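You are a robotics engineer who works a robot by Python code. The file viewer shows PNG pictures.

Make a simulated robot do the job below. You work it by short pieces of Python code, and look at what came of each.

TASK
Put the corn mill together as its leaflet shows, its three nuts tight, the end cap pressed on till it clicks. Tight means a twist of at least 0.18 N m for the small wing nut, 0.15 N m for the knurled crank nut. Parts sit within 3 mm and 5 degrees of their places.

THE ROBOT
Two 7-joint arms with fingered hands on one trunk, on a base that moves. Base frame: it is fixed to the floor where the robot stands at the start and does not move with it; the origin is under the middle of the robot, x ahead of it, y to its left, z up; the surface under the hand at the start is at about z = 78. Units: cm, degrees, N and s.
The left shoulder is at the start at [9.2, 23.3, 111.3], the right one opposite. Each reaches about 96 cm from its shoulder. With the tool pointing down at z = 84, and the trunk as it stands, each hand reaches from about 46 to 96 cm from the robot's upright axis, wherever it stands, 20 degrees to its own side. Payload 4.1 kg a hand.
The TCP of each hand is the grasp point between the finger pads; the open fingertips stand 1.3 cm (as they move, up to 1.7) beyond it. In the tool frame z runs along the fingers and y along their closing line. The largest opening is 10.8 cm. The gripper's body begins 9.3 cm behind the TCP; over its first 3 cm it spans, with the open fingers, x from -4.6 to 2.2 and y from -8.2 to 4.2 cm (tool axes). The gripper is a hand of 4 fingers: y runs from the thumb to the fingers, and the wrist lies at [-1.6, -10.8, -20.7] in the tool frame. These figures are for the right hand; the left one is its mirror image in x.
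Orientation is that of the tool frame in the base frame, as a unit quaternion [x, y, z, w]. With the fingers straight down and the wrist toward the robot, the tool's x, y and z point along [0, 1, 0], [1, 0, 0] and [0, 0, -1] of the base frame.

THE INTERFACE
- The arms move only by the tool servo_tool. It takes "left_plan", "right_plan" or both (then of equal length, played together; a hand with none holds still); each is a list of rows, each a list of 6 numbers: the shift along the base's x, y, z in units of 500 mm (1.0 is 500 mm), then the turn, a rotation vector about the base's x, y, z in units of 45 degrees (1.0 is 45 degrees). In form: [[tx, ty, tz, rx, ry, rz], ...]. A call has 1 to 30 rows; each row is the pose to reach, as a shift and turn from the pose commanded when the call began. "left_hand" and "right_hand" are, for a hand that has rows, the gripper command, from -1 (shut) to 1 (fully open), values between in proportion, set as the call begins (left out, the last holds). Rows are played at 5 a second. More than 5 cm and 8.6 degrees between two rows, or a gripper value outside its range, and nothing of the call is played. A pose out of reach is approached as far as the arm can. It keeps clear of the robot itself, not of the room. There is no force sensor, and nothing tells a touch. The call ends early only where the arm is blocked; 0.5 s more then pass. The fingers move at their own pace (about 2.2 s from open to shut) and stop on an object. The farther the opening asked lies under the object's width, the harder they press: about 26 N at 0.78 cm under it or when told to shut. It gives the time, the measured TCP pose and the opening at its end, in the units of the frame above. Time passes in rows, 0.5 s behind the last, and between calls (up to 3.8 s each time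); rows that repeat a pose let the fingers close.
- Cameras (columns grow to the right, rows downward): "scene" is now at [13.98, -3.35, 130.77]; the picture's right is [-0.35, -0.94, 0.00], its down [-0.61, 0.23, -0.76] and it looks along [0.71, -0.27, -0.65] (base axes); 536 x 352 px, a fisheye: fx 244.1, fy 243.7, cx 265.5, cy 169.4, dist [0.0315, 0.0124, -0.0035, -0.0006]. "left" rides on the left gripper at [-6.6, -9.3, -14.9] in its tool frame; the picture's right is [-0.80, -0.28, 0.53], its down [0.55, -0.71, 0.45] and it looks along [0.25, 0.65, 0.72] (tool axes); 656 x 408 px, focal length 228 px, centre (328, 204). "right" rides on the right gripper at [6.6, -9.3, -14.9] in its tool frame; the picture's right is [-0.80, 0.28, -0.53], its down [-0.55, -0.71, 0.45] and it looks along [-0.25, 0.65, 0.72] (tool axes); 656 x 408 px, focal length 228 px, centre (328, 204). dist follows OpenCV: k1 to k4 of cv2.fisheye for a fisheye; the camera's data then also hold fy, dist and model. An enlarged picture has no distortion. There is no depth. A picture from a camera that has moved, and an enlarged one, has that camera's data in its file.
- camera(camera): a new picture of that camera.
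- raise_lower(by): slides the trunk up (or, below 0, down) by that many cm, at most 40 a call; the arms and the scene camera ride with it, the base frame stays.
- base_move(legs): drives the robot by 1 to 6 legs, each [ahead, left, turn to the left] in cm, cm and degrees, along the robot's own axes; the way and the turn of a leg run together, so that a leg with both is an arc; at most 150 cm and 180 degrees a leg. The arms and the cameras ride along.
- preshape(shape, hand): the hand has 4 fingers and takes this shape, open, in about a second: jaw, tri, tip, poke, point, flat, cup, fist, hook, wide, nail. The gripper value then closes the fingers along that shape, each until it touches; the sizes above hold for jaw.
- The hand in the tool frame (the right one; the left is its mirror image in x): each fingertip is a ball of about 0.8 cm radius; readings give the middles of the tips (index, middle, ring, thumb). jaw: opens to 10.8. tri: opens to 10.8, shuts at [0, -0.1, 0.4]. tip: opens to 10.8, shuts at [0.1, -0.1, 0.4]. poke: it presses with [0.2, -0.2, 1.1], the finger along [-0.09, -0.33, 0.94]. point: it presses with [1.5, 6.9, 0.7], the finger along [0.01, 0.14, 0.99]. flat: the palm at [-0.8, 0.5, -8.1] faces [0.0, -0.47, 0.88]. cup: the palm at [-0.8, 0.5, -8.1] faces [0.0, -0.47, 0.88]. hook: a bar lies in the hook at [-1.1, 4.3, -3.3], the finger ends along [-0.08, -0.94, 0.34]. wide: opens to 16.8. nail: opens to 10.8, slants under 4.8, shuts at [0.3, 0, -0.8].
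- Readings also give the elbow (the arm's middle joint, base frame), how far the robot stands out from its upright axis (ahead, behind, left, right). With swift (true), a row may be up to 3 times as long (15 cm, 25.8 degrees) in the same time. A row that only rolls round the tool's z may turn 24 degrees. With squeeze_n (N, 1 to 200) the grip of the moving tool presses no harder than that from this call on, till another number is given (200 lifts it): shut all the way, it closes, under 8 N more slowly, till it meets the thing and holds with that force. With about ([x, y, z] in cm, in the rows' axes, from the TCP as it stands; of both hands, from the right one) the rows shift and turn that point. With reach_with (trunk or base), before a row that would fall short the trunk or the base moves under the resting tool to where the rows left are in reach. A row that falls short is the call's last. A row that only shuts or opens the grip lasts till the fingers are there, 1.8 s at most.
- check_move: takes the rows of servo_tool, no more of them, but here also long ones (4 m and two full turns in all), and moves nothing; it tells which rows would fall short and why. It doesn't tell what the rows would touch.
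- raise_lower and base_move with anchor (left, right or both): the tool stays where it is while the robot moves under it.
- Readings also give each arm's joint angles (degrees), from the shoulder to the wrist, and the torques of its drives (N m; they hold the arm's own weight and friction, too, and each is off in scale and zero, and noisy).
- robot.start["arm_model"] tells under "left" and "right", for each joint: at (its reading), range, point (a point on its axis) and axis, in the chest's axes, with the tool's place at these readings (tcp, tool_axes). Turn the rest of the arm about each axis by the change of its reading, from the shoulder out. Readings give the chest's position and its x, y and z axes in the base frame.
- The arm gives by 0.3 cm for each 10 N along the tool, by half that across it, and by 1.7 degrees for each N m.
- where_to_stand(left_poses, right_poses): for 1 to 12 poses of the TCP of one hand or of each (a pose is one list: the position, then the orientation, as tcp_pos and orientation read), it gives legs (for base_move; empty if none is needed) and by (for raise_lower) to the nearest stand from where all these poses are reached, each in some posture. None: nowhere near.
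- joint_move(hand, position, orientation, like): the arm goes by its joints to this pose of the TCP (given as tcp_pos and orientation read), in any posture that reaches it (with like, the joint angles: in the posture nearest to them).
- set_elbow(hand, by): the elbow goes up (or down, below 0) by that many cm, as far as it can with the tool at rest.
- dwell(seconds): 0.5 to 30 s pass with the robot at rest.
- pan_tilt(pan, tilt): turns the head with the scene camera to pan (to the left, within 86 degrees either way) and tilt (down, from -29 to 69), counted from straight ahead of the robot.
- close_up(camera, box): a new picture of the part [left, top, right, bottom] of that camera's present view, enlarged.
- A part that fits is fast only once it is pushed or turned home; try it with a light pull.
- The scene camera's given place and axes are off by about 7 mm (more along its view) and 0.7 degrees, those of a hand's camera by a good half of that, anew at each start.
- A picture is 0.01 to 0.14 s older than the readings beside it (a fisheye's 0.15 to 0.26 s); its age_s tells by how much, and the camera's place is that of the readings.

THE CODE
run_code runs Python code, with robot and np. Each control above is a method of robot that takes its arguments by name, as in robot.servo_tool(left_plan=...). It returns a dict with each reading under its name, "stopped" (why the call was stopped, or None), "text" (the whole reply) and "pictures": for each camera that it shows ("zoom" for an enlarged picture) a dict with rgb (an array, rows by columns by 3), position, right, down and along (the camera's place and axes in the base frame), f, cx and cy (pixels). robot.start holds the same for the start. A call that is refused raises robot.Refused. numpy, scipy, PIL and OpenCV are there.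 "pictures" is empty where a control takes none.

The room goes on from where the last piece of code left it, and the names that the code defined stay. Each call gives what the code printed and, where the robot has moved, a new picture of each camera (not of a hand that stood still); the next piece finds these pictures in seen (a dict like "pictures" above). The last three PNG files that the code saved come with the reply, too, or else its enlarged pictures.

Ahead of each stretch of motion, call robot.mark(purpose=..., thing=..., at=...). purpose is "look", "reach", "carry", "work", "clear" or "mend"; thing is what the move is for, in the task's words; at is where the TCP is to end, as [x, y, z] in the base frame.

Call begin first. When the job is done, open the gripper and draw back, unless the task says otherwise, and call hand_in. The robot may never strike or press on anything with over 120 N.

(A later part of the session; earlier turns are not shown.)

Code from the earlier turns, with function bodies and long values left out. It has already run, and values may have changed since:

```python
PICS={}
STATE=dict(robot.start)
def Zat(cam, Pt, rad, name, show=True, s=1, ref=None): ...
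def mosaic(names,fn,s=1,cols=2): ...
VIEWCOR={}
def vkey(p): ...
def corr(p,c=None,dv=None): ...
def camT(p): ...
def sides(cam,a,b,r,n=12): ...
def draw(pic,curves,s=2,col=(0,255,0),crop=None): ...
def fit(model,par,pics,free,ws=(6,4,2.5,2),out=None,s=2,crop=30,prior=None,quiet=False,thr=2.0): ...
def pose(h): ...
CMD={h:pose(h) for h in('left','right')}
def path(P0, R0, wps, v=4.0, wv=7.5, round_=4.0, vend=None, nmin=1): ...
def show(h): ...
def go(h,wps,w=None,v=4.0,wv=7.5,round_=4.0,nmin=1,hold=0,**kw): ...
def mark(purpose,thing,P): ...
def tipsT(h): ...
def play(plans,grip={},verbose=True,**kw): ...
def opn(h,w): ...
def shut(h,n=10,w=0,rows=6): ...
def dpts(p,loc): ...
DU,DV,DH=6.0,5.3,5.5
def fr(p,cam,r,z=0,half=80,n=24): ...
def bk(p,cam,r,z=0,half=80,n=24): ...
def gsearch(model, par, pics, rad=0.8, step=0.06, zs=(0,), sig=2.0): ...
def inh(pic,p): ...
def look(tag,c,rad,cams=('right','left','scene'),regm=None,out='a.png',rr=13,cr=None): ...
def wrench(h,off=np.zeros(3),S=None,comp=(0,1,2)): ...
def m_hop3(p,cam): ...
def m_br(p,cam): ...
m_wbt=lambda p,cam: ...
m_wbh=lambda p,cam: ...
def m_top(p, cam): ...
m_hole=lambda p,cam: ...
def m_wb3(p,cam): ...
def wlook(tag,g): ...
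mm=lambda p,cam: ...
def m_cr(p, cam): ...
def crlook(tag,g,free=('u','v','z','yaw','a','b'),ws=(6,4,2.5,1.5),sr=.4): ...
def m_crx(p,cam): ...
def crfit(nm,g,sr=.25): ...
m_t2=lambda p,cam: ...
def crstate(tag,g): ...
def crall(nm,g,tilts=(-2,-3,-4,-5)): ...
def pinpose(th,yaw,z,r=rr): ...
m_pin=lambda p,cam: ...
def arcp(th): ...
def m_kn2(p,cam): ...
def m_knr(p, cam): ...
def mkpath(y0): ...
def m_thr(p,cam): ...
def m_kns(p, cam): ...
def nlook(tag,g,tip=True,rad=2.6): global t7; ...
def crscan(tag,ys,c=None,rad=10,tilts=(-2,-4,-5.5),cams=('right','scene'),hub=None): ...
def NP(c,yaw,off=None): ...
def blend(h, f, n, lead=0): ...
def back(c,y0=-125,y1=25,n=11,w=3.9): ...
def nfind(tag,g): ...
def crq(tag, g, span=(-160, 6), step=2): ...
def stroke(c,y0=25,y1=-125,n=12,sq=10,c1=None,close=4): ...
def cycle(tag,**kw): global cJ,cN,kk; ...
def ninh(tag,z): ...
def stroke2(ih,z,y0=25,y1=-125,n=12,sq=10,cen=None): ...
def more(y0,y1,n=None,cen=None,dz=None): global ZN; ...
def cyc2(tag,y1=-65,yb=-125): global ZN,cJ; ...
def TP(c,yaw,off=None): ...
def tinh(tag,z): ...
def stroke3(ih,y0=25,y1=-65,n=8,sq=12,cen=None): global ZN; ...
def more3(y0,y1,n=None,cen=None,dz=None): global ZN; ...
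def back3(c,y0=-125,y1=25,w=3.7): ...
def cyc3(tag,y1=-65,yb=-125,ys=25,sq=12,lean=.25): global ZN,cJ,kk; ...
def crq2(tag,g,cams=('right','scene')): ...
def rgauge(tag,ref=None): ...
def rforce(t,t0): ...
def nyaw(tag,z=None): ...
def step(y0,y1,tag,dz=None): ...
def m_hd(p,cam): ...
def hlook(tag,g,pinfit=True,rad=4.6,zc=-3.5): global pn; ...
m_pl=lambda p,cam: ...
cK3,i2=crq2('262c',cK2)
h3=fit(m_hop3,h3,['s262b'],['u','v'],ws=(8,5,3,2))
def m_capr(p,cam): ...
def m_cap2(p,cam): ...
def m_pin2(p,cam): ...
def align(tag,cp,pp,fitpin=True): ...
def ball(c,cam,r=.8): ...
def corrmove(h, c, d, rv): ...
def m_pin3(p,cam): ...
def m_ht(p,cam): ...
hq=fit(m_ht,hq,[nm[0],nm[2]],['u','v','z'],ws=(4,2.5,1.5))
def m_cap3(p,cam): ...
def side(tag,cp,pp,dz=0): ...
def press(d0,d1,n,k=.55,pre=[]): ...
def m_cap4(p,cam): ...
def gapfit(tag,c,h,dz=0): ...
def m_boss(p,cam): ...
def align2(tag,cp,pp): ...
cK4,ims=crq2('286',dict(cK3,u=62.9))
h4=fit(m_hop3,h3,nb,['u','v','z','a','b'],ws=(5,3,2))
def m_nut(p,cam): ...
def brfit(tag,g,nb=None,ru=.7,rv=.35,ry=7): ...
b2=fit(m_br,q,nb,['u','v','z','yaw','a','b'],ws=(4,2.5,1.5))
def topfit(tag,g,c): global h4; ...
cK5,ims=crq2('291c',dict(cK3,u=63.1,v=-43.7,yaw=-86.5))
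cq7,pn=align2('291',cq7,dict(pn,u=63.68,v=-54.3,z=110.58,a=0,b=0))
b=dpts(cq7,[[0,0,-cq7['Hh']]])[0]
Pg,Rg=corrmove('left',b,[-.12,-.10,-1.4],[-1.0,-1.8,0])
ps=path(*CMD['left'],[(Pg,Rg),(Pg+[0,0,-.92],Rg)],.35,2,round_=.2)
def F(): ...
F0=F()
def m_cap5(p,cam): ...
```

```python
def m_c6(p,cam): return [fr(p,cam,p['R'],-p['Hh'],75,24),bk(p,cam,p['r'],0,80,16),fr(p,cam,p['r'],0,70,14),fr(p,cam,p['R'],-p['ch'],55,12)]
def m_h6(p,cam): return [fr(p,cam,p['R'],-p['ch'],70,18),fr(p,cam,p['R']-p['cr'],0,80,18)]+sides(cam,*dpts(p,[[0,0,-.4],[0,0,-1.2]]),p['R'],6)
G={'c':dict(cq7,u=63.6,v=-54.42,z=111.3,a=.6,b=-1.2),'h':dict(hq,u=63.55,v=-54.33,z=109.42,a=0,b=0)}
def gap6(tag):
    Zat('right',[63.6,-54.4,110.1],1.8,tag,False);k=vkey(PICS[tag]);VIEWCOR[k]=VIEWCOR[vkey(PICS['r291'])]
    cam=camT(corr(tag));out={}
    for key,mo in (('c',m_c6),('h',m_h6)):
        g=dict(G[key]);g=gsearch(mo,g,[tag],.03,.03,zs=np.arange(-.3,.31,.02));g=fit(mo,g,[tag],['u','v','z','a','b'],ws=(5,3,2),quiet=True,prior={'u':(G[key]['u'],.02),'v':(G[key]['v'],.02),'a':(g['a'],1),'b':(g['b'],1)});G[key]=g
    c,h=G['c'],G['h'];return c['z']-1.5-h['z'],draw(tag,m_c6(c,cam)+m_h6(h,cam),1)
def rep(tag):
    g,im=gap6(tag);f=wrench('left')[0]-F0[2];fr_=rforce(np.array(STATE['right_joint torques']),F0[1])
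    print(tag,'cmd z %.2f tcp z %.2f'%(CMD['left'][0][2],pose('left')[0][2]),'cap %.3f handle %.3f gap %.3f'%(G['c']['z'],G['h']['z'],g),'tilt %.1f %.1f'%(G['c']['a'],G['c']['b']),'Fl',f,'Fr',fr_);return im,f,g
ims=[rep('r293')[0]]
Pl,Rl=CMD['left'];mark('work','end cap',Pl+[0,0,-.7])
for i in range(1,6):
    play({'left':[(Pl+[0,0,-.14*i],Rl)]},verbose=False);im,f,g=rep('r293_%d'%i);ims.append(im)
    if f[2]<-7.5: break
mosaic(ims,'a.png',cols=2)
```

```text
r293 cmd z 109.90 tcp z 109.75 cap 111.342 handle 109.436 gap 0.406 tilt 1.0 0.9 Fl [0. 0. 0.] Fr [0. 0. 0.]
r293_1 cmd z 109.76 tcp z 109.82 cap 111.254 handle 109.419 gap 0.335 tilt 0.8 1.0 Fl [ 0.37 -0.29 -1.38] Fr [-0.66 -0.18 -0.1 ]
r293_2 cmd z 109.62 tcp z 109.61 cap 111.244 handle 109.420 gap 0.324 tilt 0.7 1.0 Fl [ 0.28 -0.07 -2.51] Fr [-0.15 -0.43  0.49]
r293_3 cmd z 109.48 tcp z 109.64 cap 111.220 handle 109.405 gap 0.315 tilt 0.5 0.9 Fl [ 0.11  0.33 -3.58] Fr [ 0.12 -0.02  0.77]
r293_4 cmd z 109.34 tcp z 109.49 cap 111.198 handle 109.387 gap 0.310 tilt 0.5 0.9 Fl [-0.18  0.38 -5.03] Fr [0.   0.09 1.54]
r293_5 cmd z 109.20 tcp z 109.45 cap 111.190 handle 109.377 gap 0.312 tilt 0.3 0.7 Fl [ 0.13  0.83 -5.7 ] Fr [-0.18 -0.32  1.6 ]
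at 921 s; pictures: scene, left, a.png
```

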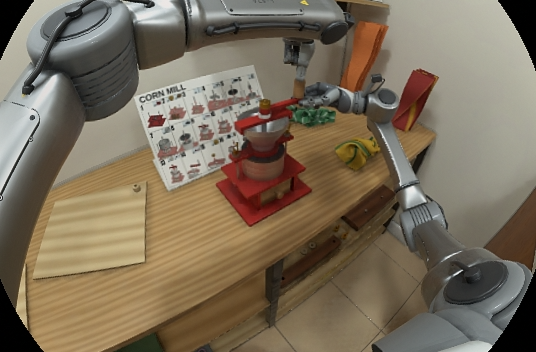

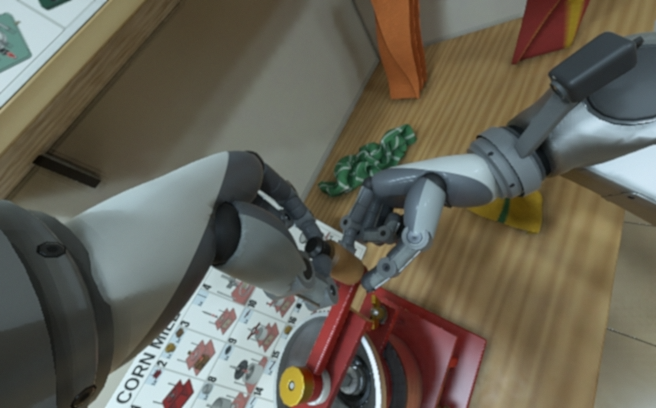

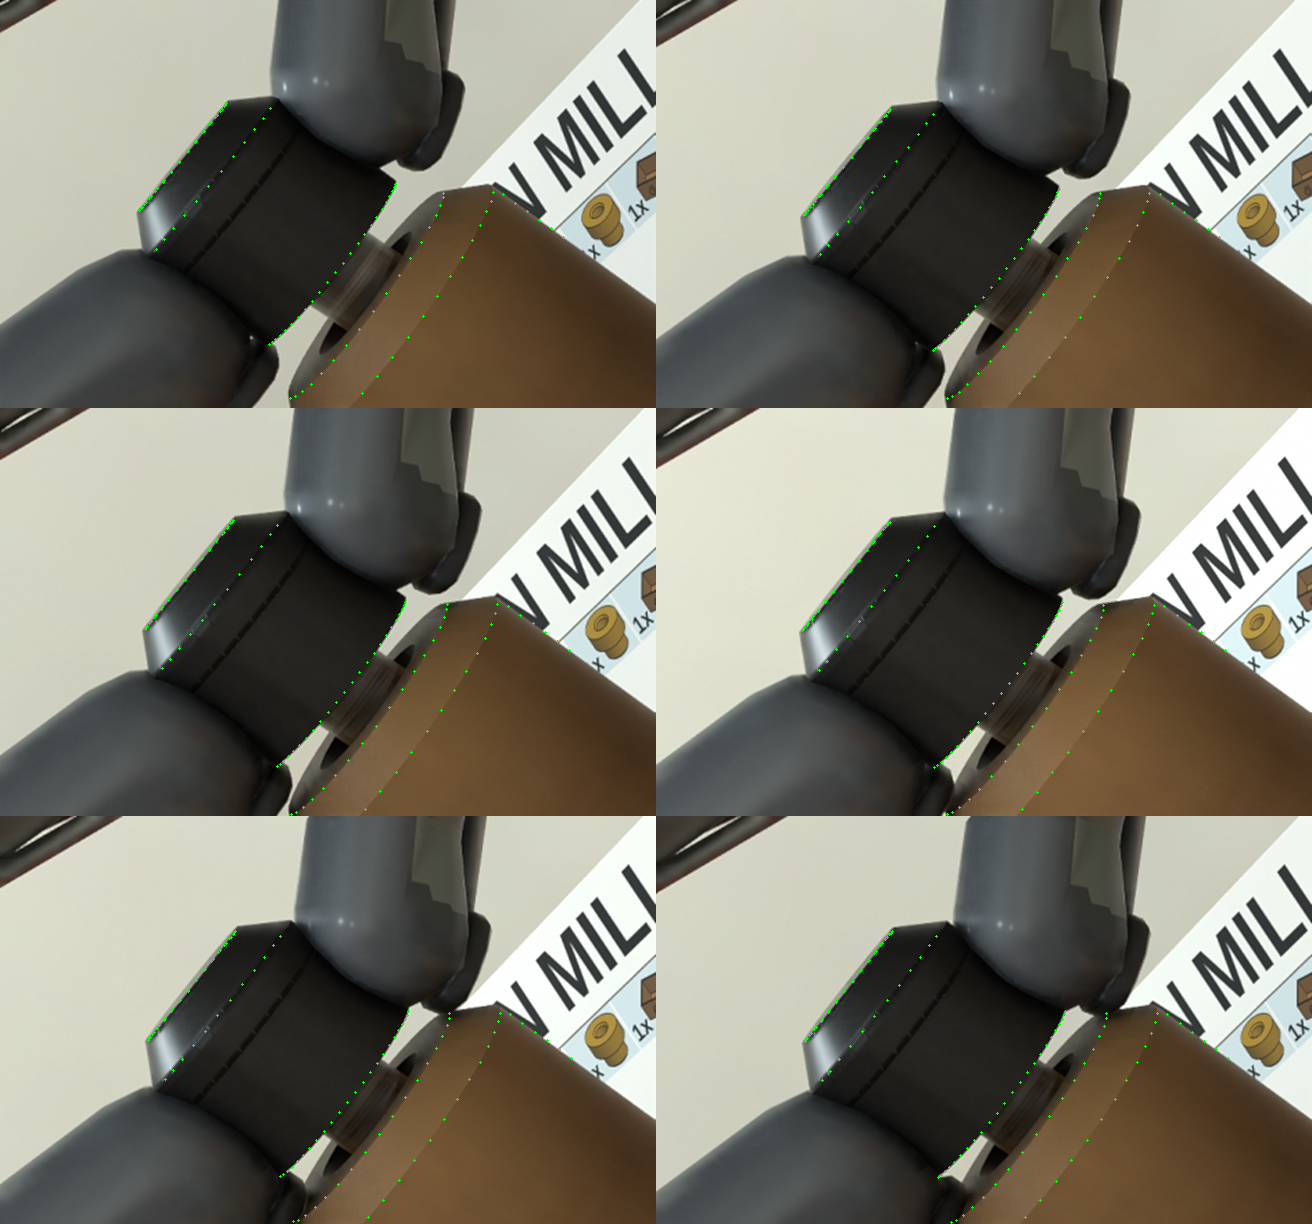

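```python
def m_c7(p,cam): return sides(cam,*dpts(p,[[0,0,-.4],[0,0,-1.4]]),p['R'],10)+[fr(p,cam,p['R'],-p['Hh'],85,24),fr(p,cam,p['R'],-.5,70,14)]
def m_h7(p,cam): return [fr(p,cam,p['R'],-p['ch'],50,14),fr(p,cam,p['R']-p['cr'],0,80,18)]+sides(cam,*dpts(p,[[0,0,-.4],[0,0,-1.0]]),p['R'],6)
ims=[]
for tag,g0 in (('r275',.33),('r277a',.12),('r277b',.12),('r278a',.2),('r279a',.2)):
    cam=camT(corr(tag));h=dict(hq,u=63.75,v=-54.15,z=109.5,a=0,b=0)
    h=gsearch(m_h7,h,[tag],.45,.03,zs=np.arange(-.2,.21,.04));
    # keep the distance from the camera fixed
    h=fit(m_h7,h,[tag],['u','v','z','a','b'],ws=(6,4,2),quiet=True,prior={'a':(0,.7),'b':(0,.7)})
    c=dict(cq7,u=h['u'],v=h['v'],z=h['z']+1.5+g0,a=0,b=0,Hh=1.5);c=gsearch(m_c7,c,[tag],.12,.02,zs=np.arange(-.08,.081,.02));c=fit(m_c7,c,[tag],['u','v','z','a','b'],ws=(8,5,3,2),quiet=True,prior={'u':(h['u'],.1),'v':(h['v'],.1)})
    b=dpts(c,[[0,0,-1.5]])[0];print(tag,'h',np.round([h[k] for k in 'uvzab'],2),'c',np.round([c[k] for k in 'uvzab'],2),'gap %.3f'%(b[2]-h['z']))
    ims.append(draw(tag,m_c7(c,cam)+m_h7(h,cam),1))
mosaic(ims,'a.png',cols=2)
```

```text
r275 h [ 63.95 -54.03 109.53   0.8    0.01] c [ 63.83 -54.31 111.36   1.31  -0.6 ] gap 0.332
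r277a h [ 63.91 -53.76 109.55   0.14   0.05] c [ 63.64 -54.27 111.14   6.43  -0.59] gap 0.098
r277b h [ 63.99 -53.67 109.58   0.56   0.13] c [ 63.9  -53.89 111.11  -0.66   1.39] gap 0.031
r278a h [ 63.7  -54.19 109.47   0.49   0.1 ] c [ 63.61 -54.53 111.18   4.4   -0.52] gap 0.212
r279a h [ 63.71 -54.17 109.47   0.46   0.13] c [ 63.61 -54.5  111.17   2.04   0.04] gap 0.205
at 921 s; pictures: a.png
```

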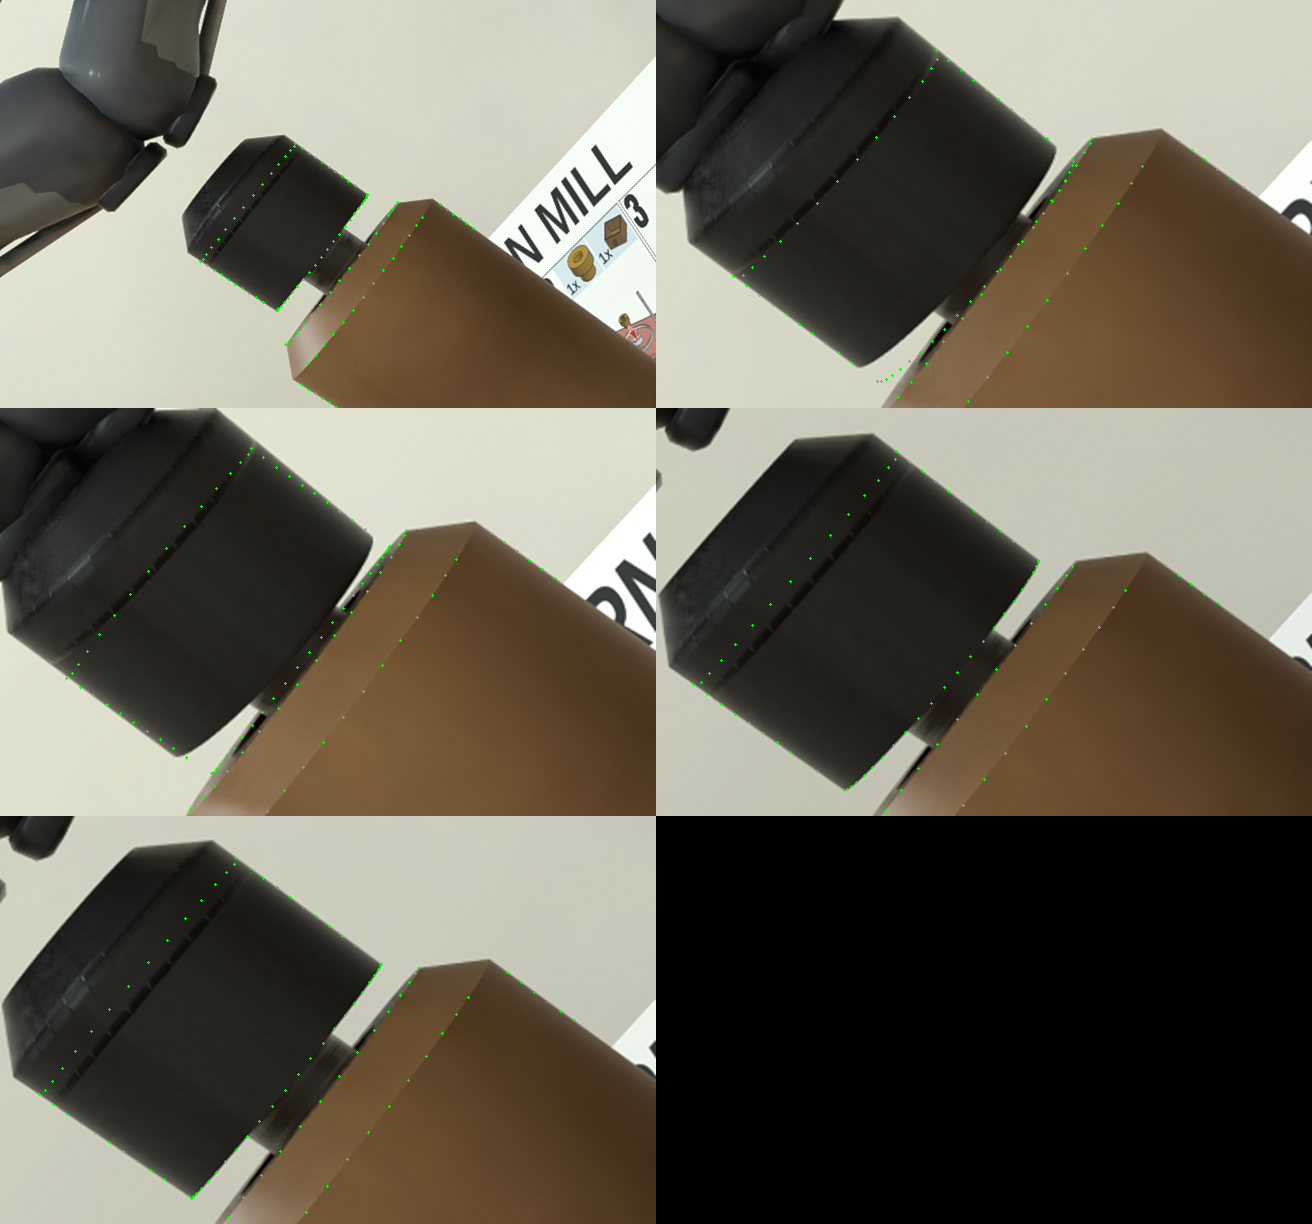

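```python
Pl,Rl=CMD['left'];Pr,Rr=CMD['right'];Pg=np.array([63.78,-54.6,102.05]);mark('mend','crank',Pg)
go('left',[(Pl+[0,0,.45],Rl)],v=.25)
im1,f,g=rep('r294')
play({'right':[(Pr,Rr)]*3+path(Pr,Rr,[(np.array([63.78,-54.6,101.65]),Rr)],.8,5)},{'right':3.0})
shut('right',12,0,rows=1)
nm=look('295',[63.65,-54.35,103],3,cams=('right','left','scene'),out=None)
tp=tipsT('right');print(tp)
bs=dict(u=63.7,v=-54.36,z=103.0);bs=gsearch(m_boss,bs,[nm[0],nm[2]],.25,.03,zs=(-.1,-.05,0,.05,.1));bs=fit(m_boss,bs,[nm[0],nm[2]],['u','v','z'],ws=(4,2.5,1.5))
mosaic([draw(n,[ball(tp[0],camT(corr(n))),ball(tp[3],camT(corr(n)))]+m_boss(bs,camT(corr(n))),1) for n in nm]+[im1],'a.png',cols=2)
```

```text
left t 922.3 T [ 63.61 -54.23 109.56] err [-0.07  0.02 -0.09] [ 0.    0.09 -0.07] w 1.24 tips [[-0.27, 1.35, -0.86], [0.94, -0.24, -6.39], [2.76, -0.48, -7.08], [-0.13, -1.4, -0.93]] q [119.4, 3.9, -81.0, 59.3, 82.8, -68.5, 62.4]
r294 cmd z 109.65 tcp z 109.56 cap 111.246 handle 109.428 gap 0.318 tilt 0.5 0.9 Fl [-0.92  0.42 -0.81] Fr [-0.15 -1.02  0.35]
right t 925.2 T [ 63.74 -54.59 101.71] err [-0.04  0.01  0.06] [ 0.2  -0.05 -0.  ] w 2.92 tips [[0.16, 2.19, 0.51], [-0.92, -0.37, -5.13], [-2.77, -0.71, -5.93], [-0.03, -2.25, 0.36]] q [29.9, 41.3, 8.9, 74.1, -67.4, 71.9, -158.9]
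right t 926.7 T [ 63.66 -54.71 101.58] err [-0.12 -0.11 -0.07] [ 0.2  -0.05 -0.  ] w 0.0 tips [[0.22, 0.54, 0.49], [-0.84, -0.47, -5.28], [-2.71, -0.79, -6.15], [0.05, -0.58, 0.28]] q [30.0, 41.3, 9.0, 73.9, -67.3, 72.0, -159.0]
r295 [-0.05 -0.14 -0.05 -0.03  0.2  -0.  ] l295 [-0.04 -0.03 -0.01 -0.01 -0.01 -0.05] s295 [-0.29 -0.05 -0.11 -0.06  0.13  0.  ] 
[[ 64.27 -54.29 101.76]
 [ 62.46 -59.93 101.18]
 [ 62.   -60.9   99.39]
 [ 63.13 -54.35 101.61]]
{'u': 63.56, 'v': -54.37, 'z': 102.99} med px 0.21
at 927 s; pictures: scene, right, a.png
```

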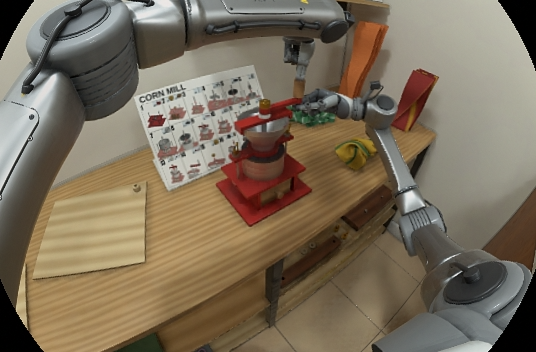

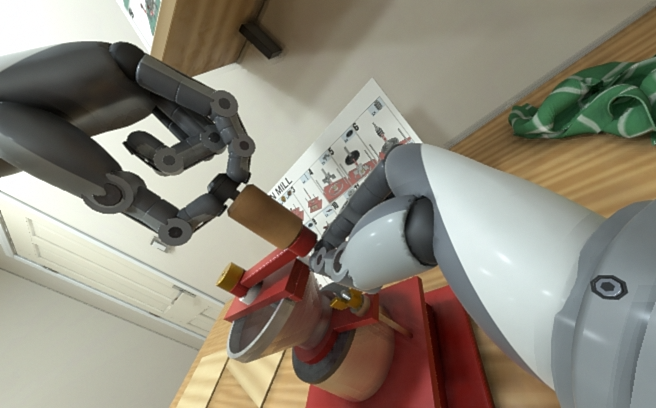

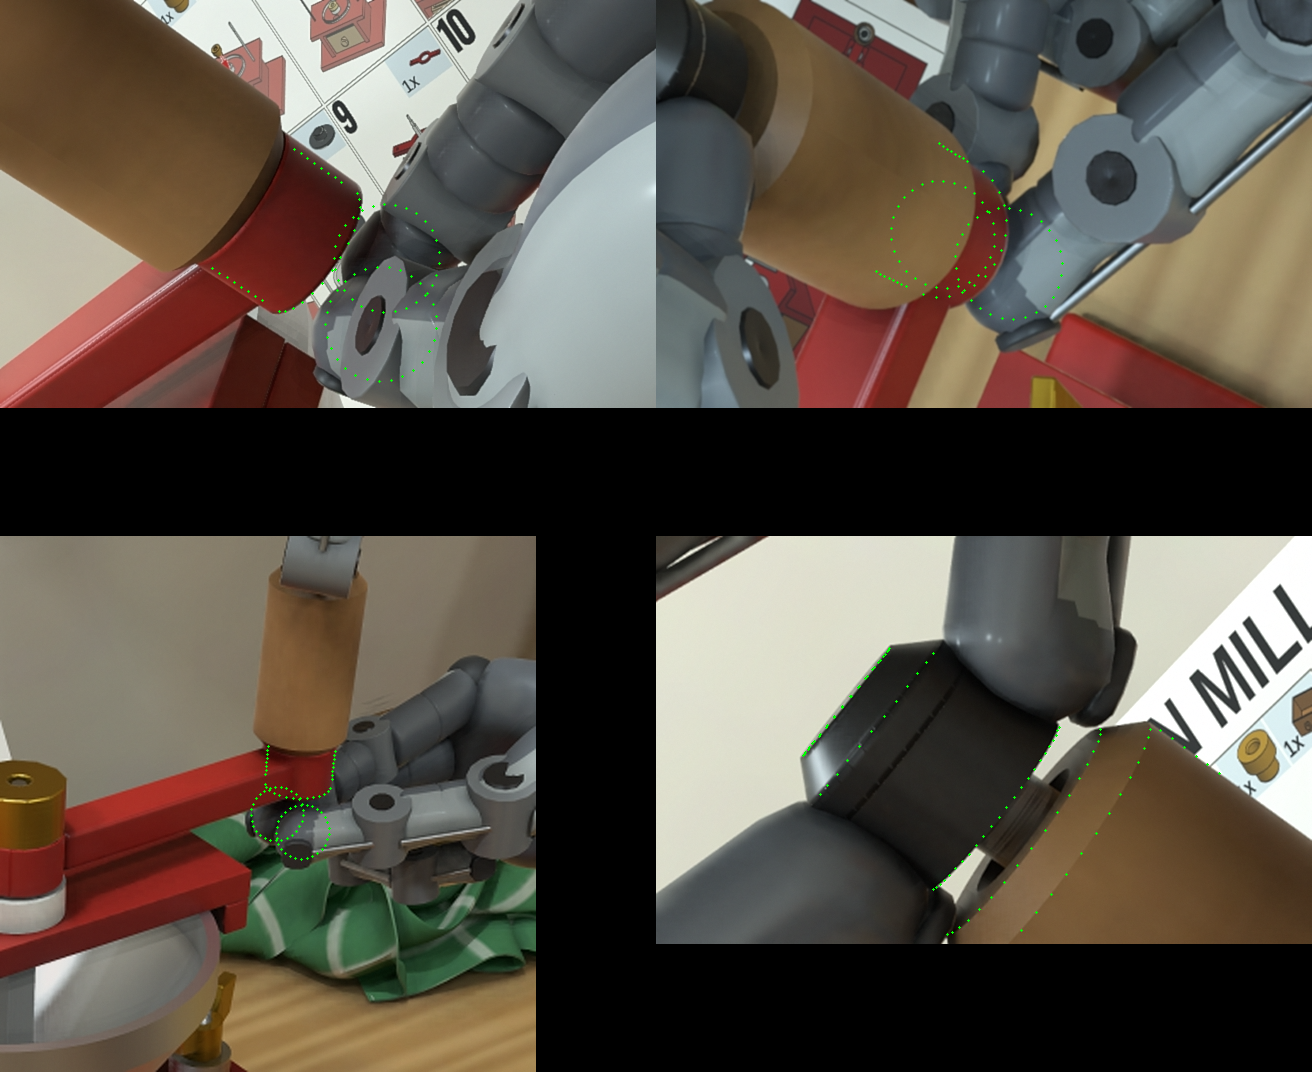

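```python
Pl,Rl=CMD['left'];Pr,Rr=CMD['right'];Pg=np.array([Pl[0]-.02,Pl[1]-.02,110.33]);mark('reach','end cap',Pg)
opn('left',2.3)
pr=path(Pr,Rr,[(np.array([63.72,-54.58,102.12]),Rr)],.2,5);pl=path(Pl,Rl,[(Pg,Rl)],.3,5)
play({'left':pl,'right':pr})
nm=look('296',[63.55,-54.4,110.4],2.3,cams=('right','left','scene'),out=None)
c=dict(cq7,u=63.55,v=-54.42,z=111.27,a=.5,b=-1);c['ref']=dict(c);c=gsearch(m_cap3,c,nm[:2],.25,.025,zs=(-.1,0,.1));c=fit(m_cap3,c,nm[:2],['u','v','z','a','b'],ws=(4,2.5,1.5));cq8=c
print('in hand',inh('l296',c),tipsT('left'))
mosaic([draw(n,m_cap3(c,camT(corr(n))),1) for n in nm],'a.png',cols=2)
```

```text
left t 928.2 T [ 63.61 -54.22 109.56] err [-0.07  0.03 -0.09] [ 0.    0.09 -0.07] w 2.36 tips [[-0.21, 1.94, -0.74], [0.88, -0.3, -5.31], [2.69, -0.82, -6.13], [-0.05, -2.04, -0.91]] q [119.4, 3.9, -81.0, 59.4, 82.8, -68.5, 62.4]
left t 929.7 T [ 63.76 -54.33 110.29] err [ 0.1  -0.06 -0.04] [ 0.    0.09 -0.07] w 2.37 tips [[-0.27, 1.99, -0.7], [0.88, -0.41, -5.09], [2.7, -0.83, -6.02], [-0.05, -2.04, -0.91]] q [119.8, 3.6, -80.5, 58.3, 83.2, -68.9, 61.5]
right t 929.7 T [ 63.59 -54.47 102.06] err [-0.13  0.11 -0.06] [ 0.2  -0.05 -0.  ] w 0.0 tips [[0.14, 0.36, 0.45], [-0.93, -0.45, -5.84], [-2.63, -0.71, -6.68], [0.13, -0.7, 0.44]] q [30.1, 41.6, 9.0, 74.3, -67.3, 71.9, -158.4]
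r296 [ 0.1  -0.26 -0.01 -0.37  0.24  0.01] l296 [-0.12  0.05  0.28 -0.28  0.37 -0.29] s296 [-0.3  -0.05 -0.1  -0.06  0.14  0.  ] 
{'u': 63.44, 'v': -54.26, 'z': 111.27, 'a': -1.93, 'b': 0.94} med px 0.32
in hand [-0.15 -0.25 -1.1 ] [[ 65.12 -55.77 111.06]
 [ 63.75 -53.35 115.38]
 [ 64.51 -51.66 116.33]
 [ 62.09 -53.1  111.12]]
at 930 s; pictures: scene, right, left, a.png
```

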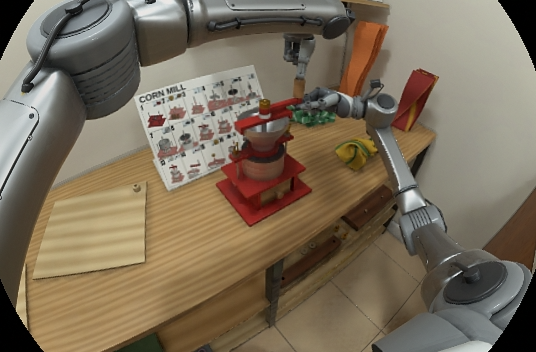

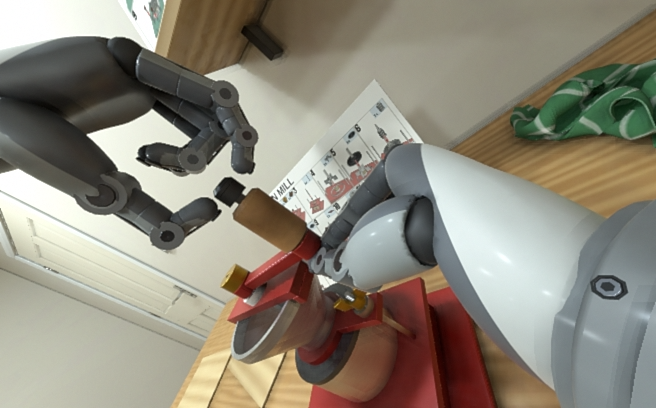

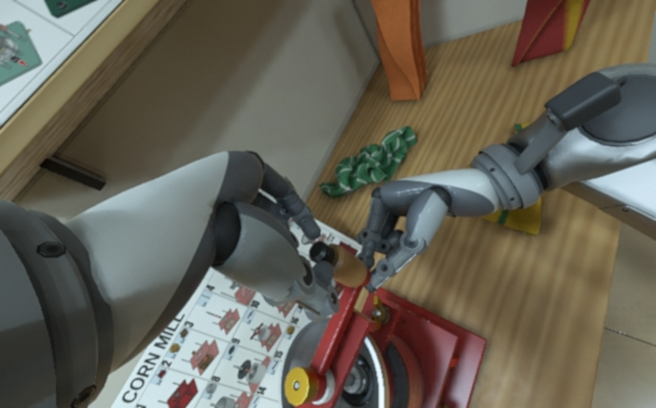

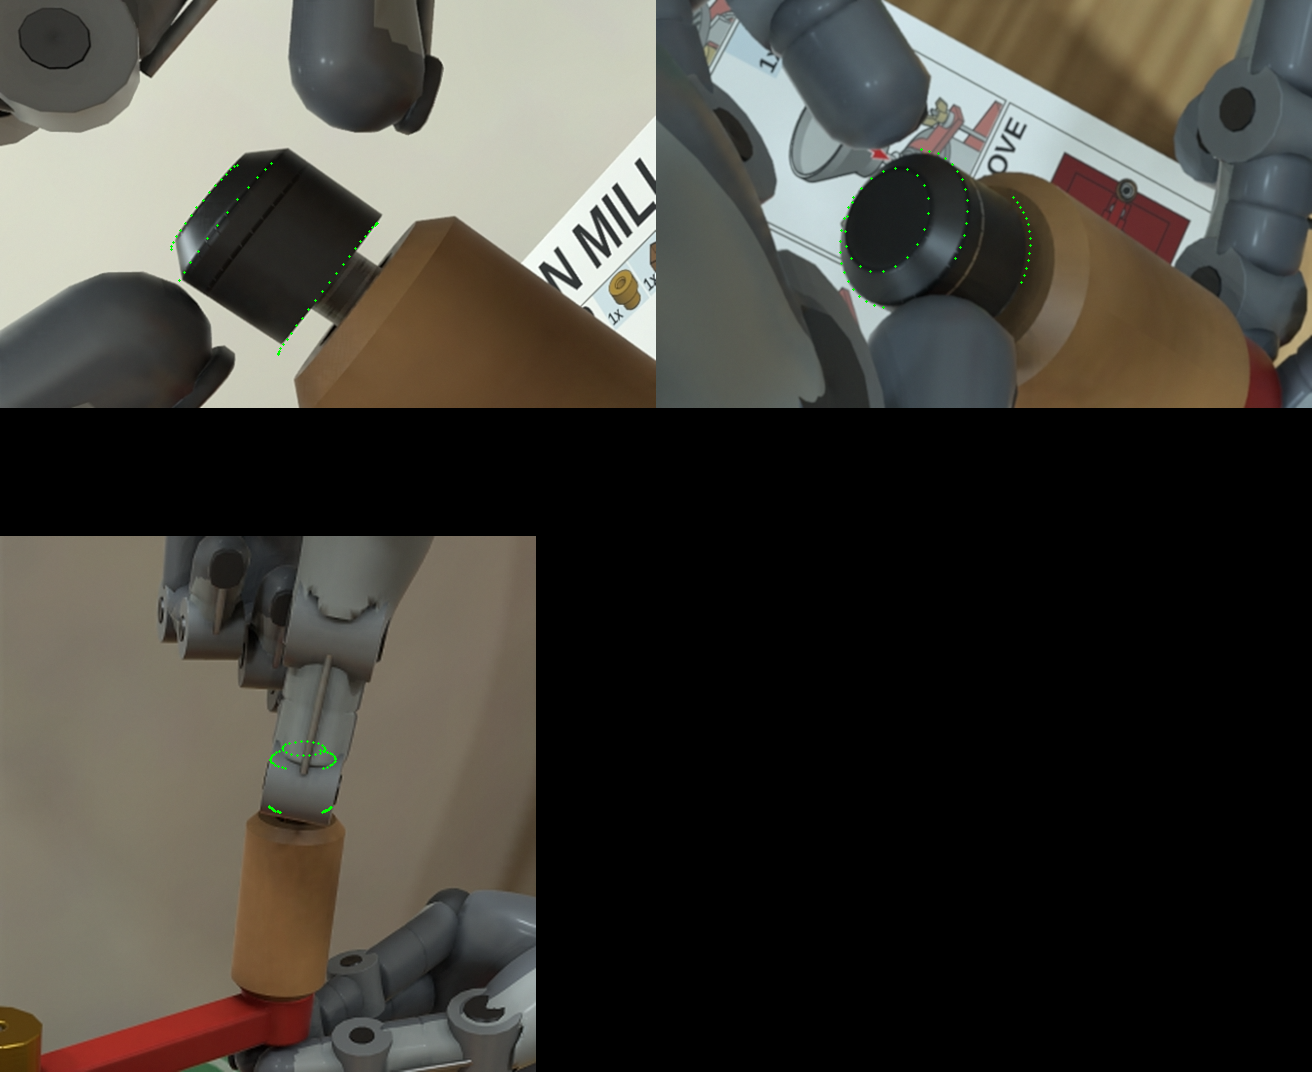

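```python
Pl,Rl=CMD['left']
play({'left':[(Pl+[-.11,.08,0],Rl)]*6},{'left':0},squeeze_n=12)
def m_c6(p,cam): return [fr(p,cam,p['R'],-p['Hh'],75,24),fr(p,cam,p['r'],0,70,14),fr(p,cam,p['R'],-p['ch'],55,12),fr(p,cam,p['R'],-.6,55,12)]
def gap6(tag):
    Zat('right',[63.5,-54.4,110.1],1.8,tag,False);k=vkey(PICS[tag]);VIEWCOR[k]=VIEWCOR[vkey(PICS['r296'])]
    cam=camT(corr(tag));d=np.array([63.5,-54.4])-cam[:2];d/=np.linalg.norm(d);n=np.array([d[1],-d[0]])
    for key,mo in (('h',m_h6),('c',m_c6)):
        g0=dict(G[key]);g=gsearch(mo,g0,[tag],.03,.03,zs=np.arange(-.2,.21,.02))
        if key=='h': g=gsearch(mo,g,[tag],.15,.03)
        else: g.update(u=G['h']['u']+DH[0],v=G['h']['v']+DH[1]);g=gsearch(mo,g,[tag],.03,.03,zs=np.arange(-.2,.21,.02))
        # stay at the same distance from the camera
        s=(np.array([g['u'],g['v']])-np.array([g0['u'],g0['v']]))@d;g['u']-=s*d[0];g['v']-=s*d[1]
        g=fit(mo,g,[tag],['u','v','z','a','b'],ws=(6,4,2),quiet=True,prior={'u':(g['u'],.02),'v':(g['v'],.02),'a':(g['a'],1.5),'b':(g['b'],1.5)});G[key]=g
    c,h=G['c'],G['h'];return c['z']-1.5-h['z'],draw(tag,m_c6(c,cam)+m_h6(h,cam),1)
DH=np.array([G['c']['u']-G['h']['u'],G['c']['v']-G['h']['v']]);print(DH)
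F0=F();im,f,g=rep('r297');Zat('left',[63.5,-54.4,110.3],2.2,'l297',False);mosaic([im,'l297'],'a.png');print(F0[2])
```

```text
left t 931.9 T [ 63.45 -54.31 110.23] err [-0.1  -0.12 -0.1 ] [ 0.    0.09 -0.07] w 1.29 tips [[-0.25, 1.36, -0.84], [0.86, -0.3, -6.11], [2.76, -0.72, -6.91], [-0.1, -1.37, -0.88]] q [119.9, 3.9, -80.4, 59.0, 83.2, -69.0, 61.9]
[-0.07 -0.17]
r297 cmd z 110.33 tcp z 110.23 cap 111.401 handle 109.495 gap 0.406 tilt 0.9 0.4 Fl [0. 0. 0.] Fr [0. 0. 0.]
[0.07 0.04 0.33]
at 932 s; pictures: scene, left, a.png
```

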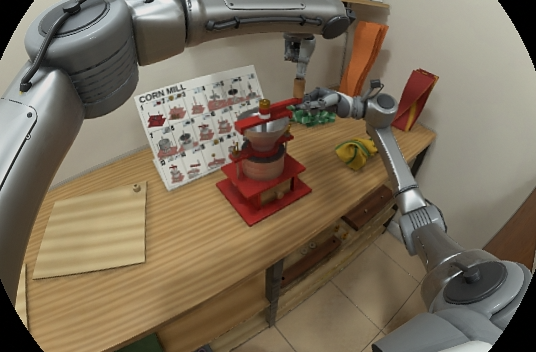

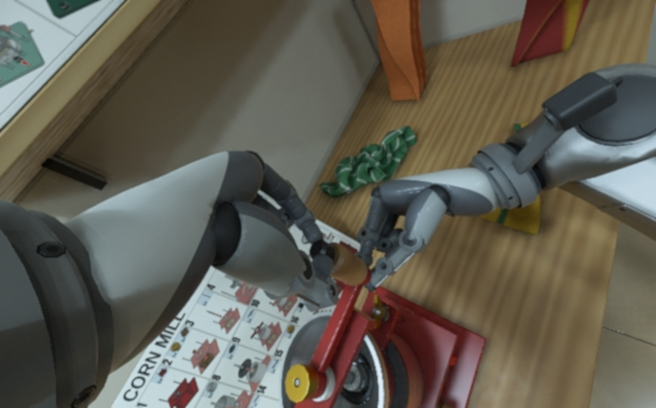

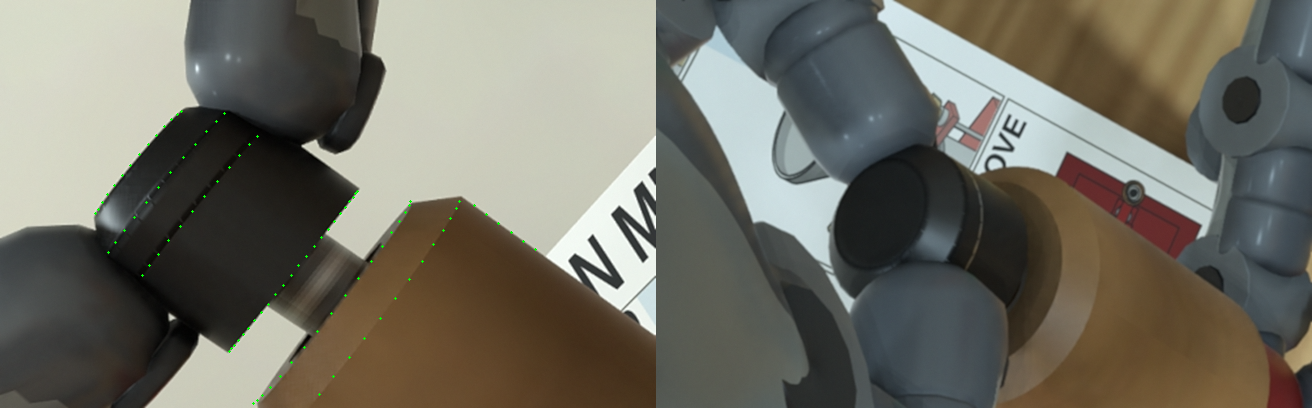

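```python
PL,RL=CMD['left'];PR,RR=CMD['right'];mark('work','end cap',PL+[0,0,-.9]);ims=[]
def to(d,n=1,d0=0):
    ds=[d0+(d-d0)*(i+1)/n for i in range(n)]
    play({'left':[(PL+[0,0,-x],RL) for x in ds],'right':[(PR+[0,0,.42*max(0,x-.1)],RR) for x in ds]},verbose=False)
d0=0
for i,d in enumerate((.5,.7,.9,1.1)):
    to(d,3 if i==0 else 1,d0);d0=d;im,f,g=rep('r298_%d'%i);ims.append(im)
    if g<.245 or f[2]<-18 or abs(G['c']['a'])>4 or abs(G['c']['b'])>4: break
show('left');show('right');mosaic(ims,'a.png',cols=2)
```

```text
r298_0 cmd z 109.83 tcp z 110.07 cap 111.264 handle 109.466 gap 0.298 tilt 0.4 0.4 Fl [ 0.1   1.39 -4.21] Fr [-0.29 -0.91  2.76]
r298_1 cmd z 109.63 tcp z 109.95 cap 111.245 handle 109.468 gap 0.277 tilt 0.5 -0.5 Fl [-0.57  0.52 -8.48] Fr [ 2.33 -0.2   6.24]
r298_2 cmd z 109.43 tcp z 109.77 cap 111.118 handle 109.410 gap 0.208 tilt 0.9 -0.2 Fl [-0.42 -0.5  -9.33] Fr [1.45 1.24 7.47]
left t 935.1 T [ 63.62 -54.22 109.77] err [ 0.07 -0.03  0.34] [-0.09  0.02 -0.07] w 1.48 tips [[-0.25, 1.36, -0.84], [0.95, -0.28, -6.26], [2.68, -0.43, -7.07], [-0.11, -1.35, -1.06]] q [119.4, 3.9, -80.6, 59.5, 82.5, -68.7, 62.5]
right t 935.1 T [ 63.51 -54.52 102.25] err [-0.21  0.06 -0.21] [ 0.31 -0.03  0.11] w 0.0 tips [[0.19, 0.52, 0.5], [-0.89, -0.41, -5.64], [-2.69, -0.7, -6.45], [0.1, -0.78, 0.45]] q [30.3, 41.7, 8.9, 74.3, -67.3, 71.8, -158.2]
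at 935 s; pictures: scene, left, a.png
```

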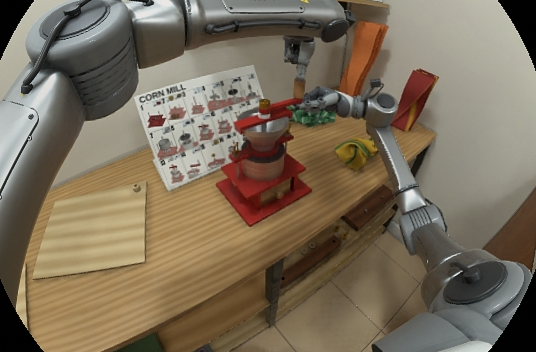

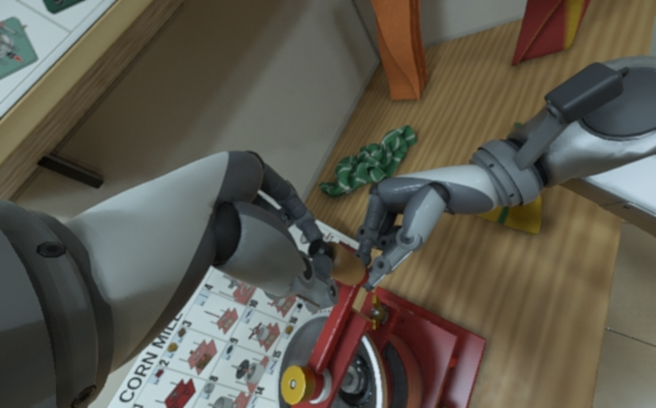

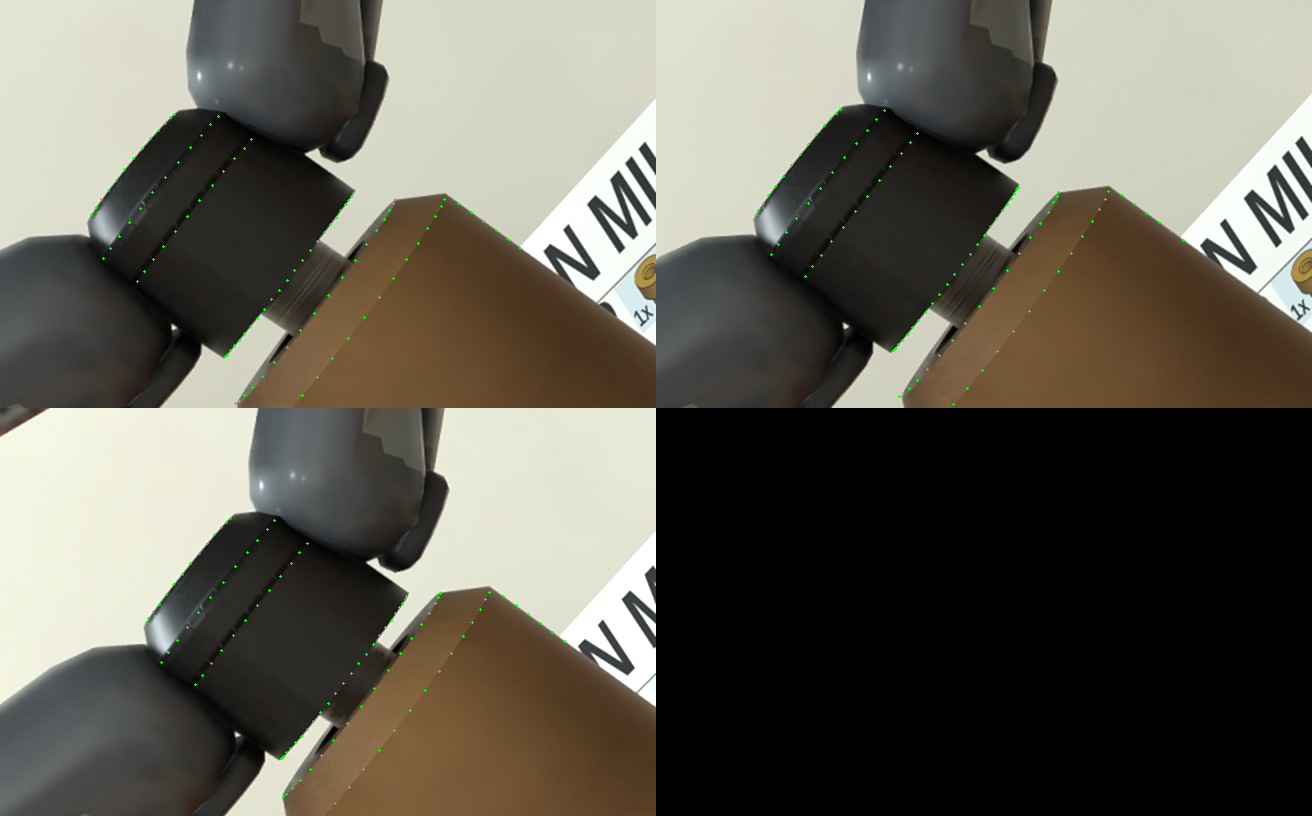

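```python
mark('work','end cap',PL+[0,0,-.1]);ims=[]
to(.42,2,.9);im,f,g=rep('r299_0');ims.append(im);d0=.42;h0=G['h']['z']
for i,d in enumerate((.3,.2,.1,0,-.1)):
    to(d,1,d0);d0=d;im,f,g=rep('r299_%d'%(i+1));ims.append(im)
    if g>.27 or f[2]>1.6 or G['h']['z']-h0>.17: break
show('left');show('right');mosaic(ims,'a.png',cols=2)
```

```text
r299_0 cmd z 109.91 tcp z 110.01 cap 111.147 handle 109.446 gap 0.201 tilt 0.6 0.1 Fl [ 0.76 -0.73 -3.37] Fr [0.6  0.34 2.78]
r299_1 cmd z 110.03 tcp z 110.03 cap 111.159 handle 109.466 gap 0.193 tilt 0.7 -0.0 Fl [ 0.29 -1.01 -2.12] Fr [0.03 0.34 1.27]
r299_2 cmd z 110.13 tcp z 110.00 cap 111.178 handle 109.484 gap 0.193 tilt 0.6 0.0 Fl [ 0.53 -1.   -0.31] Fr [ 0.39 -0.24  0.26]
r299_3 cmd z 110.23 tcp z 110.10 cap 111.169 handle 109.471 gap 0.198 tilt 0.7 -0.1 Fl [-0.23 -1.39  1.42] Fr [0.8  0.02 0.65]
r299_4 cmd z 110.33 tcp z 110.26 cap 111.246 handle 109.565 gap 0.181 tilt 0.3 0.3 Fl [ 0.97 -2.11  3.16] Fr [-0.51 -0.41  0.16]
left t 939.5 T [ 63.64 -54.14 110.26] err [ 0.09  0.05 -0.07] [ 0.    0.09 -0.07] w 1.31 tips [[-0.25, 1.36, -0.84], [0.95, -0.28, -6.26], [2.68, -0.43, -7.07], [-0.13, -1.53, -0.93]] q [119.6, 4.0, -80.1, 59.2, 82.8, -69.2, 61.9]
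right t 939.5 T [ 63.5  -54.58 102.14] err [-0.22 -0.    0.02] [ 0.2  -0.05 -0.  ] w 0.0 tips [[0.21, 0.26, 0.43], [-0.88, -0.4, -5.1], [-2.66, -0.78, -6.02], [0.16, -0.93, 0.39]] q [30.2, 41.6, 8.9, 74.3, -67.3, 71.8, -158.3]
at 940 s; pictures: scene, left, a.png
```

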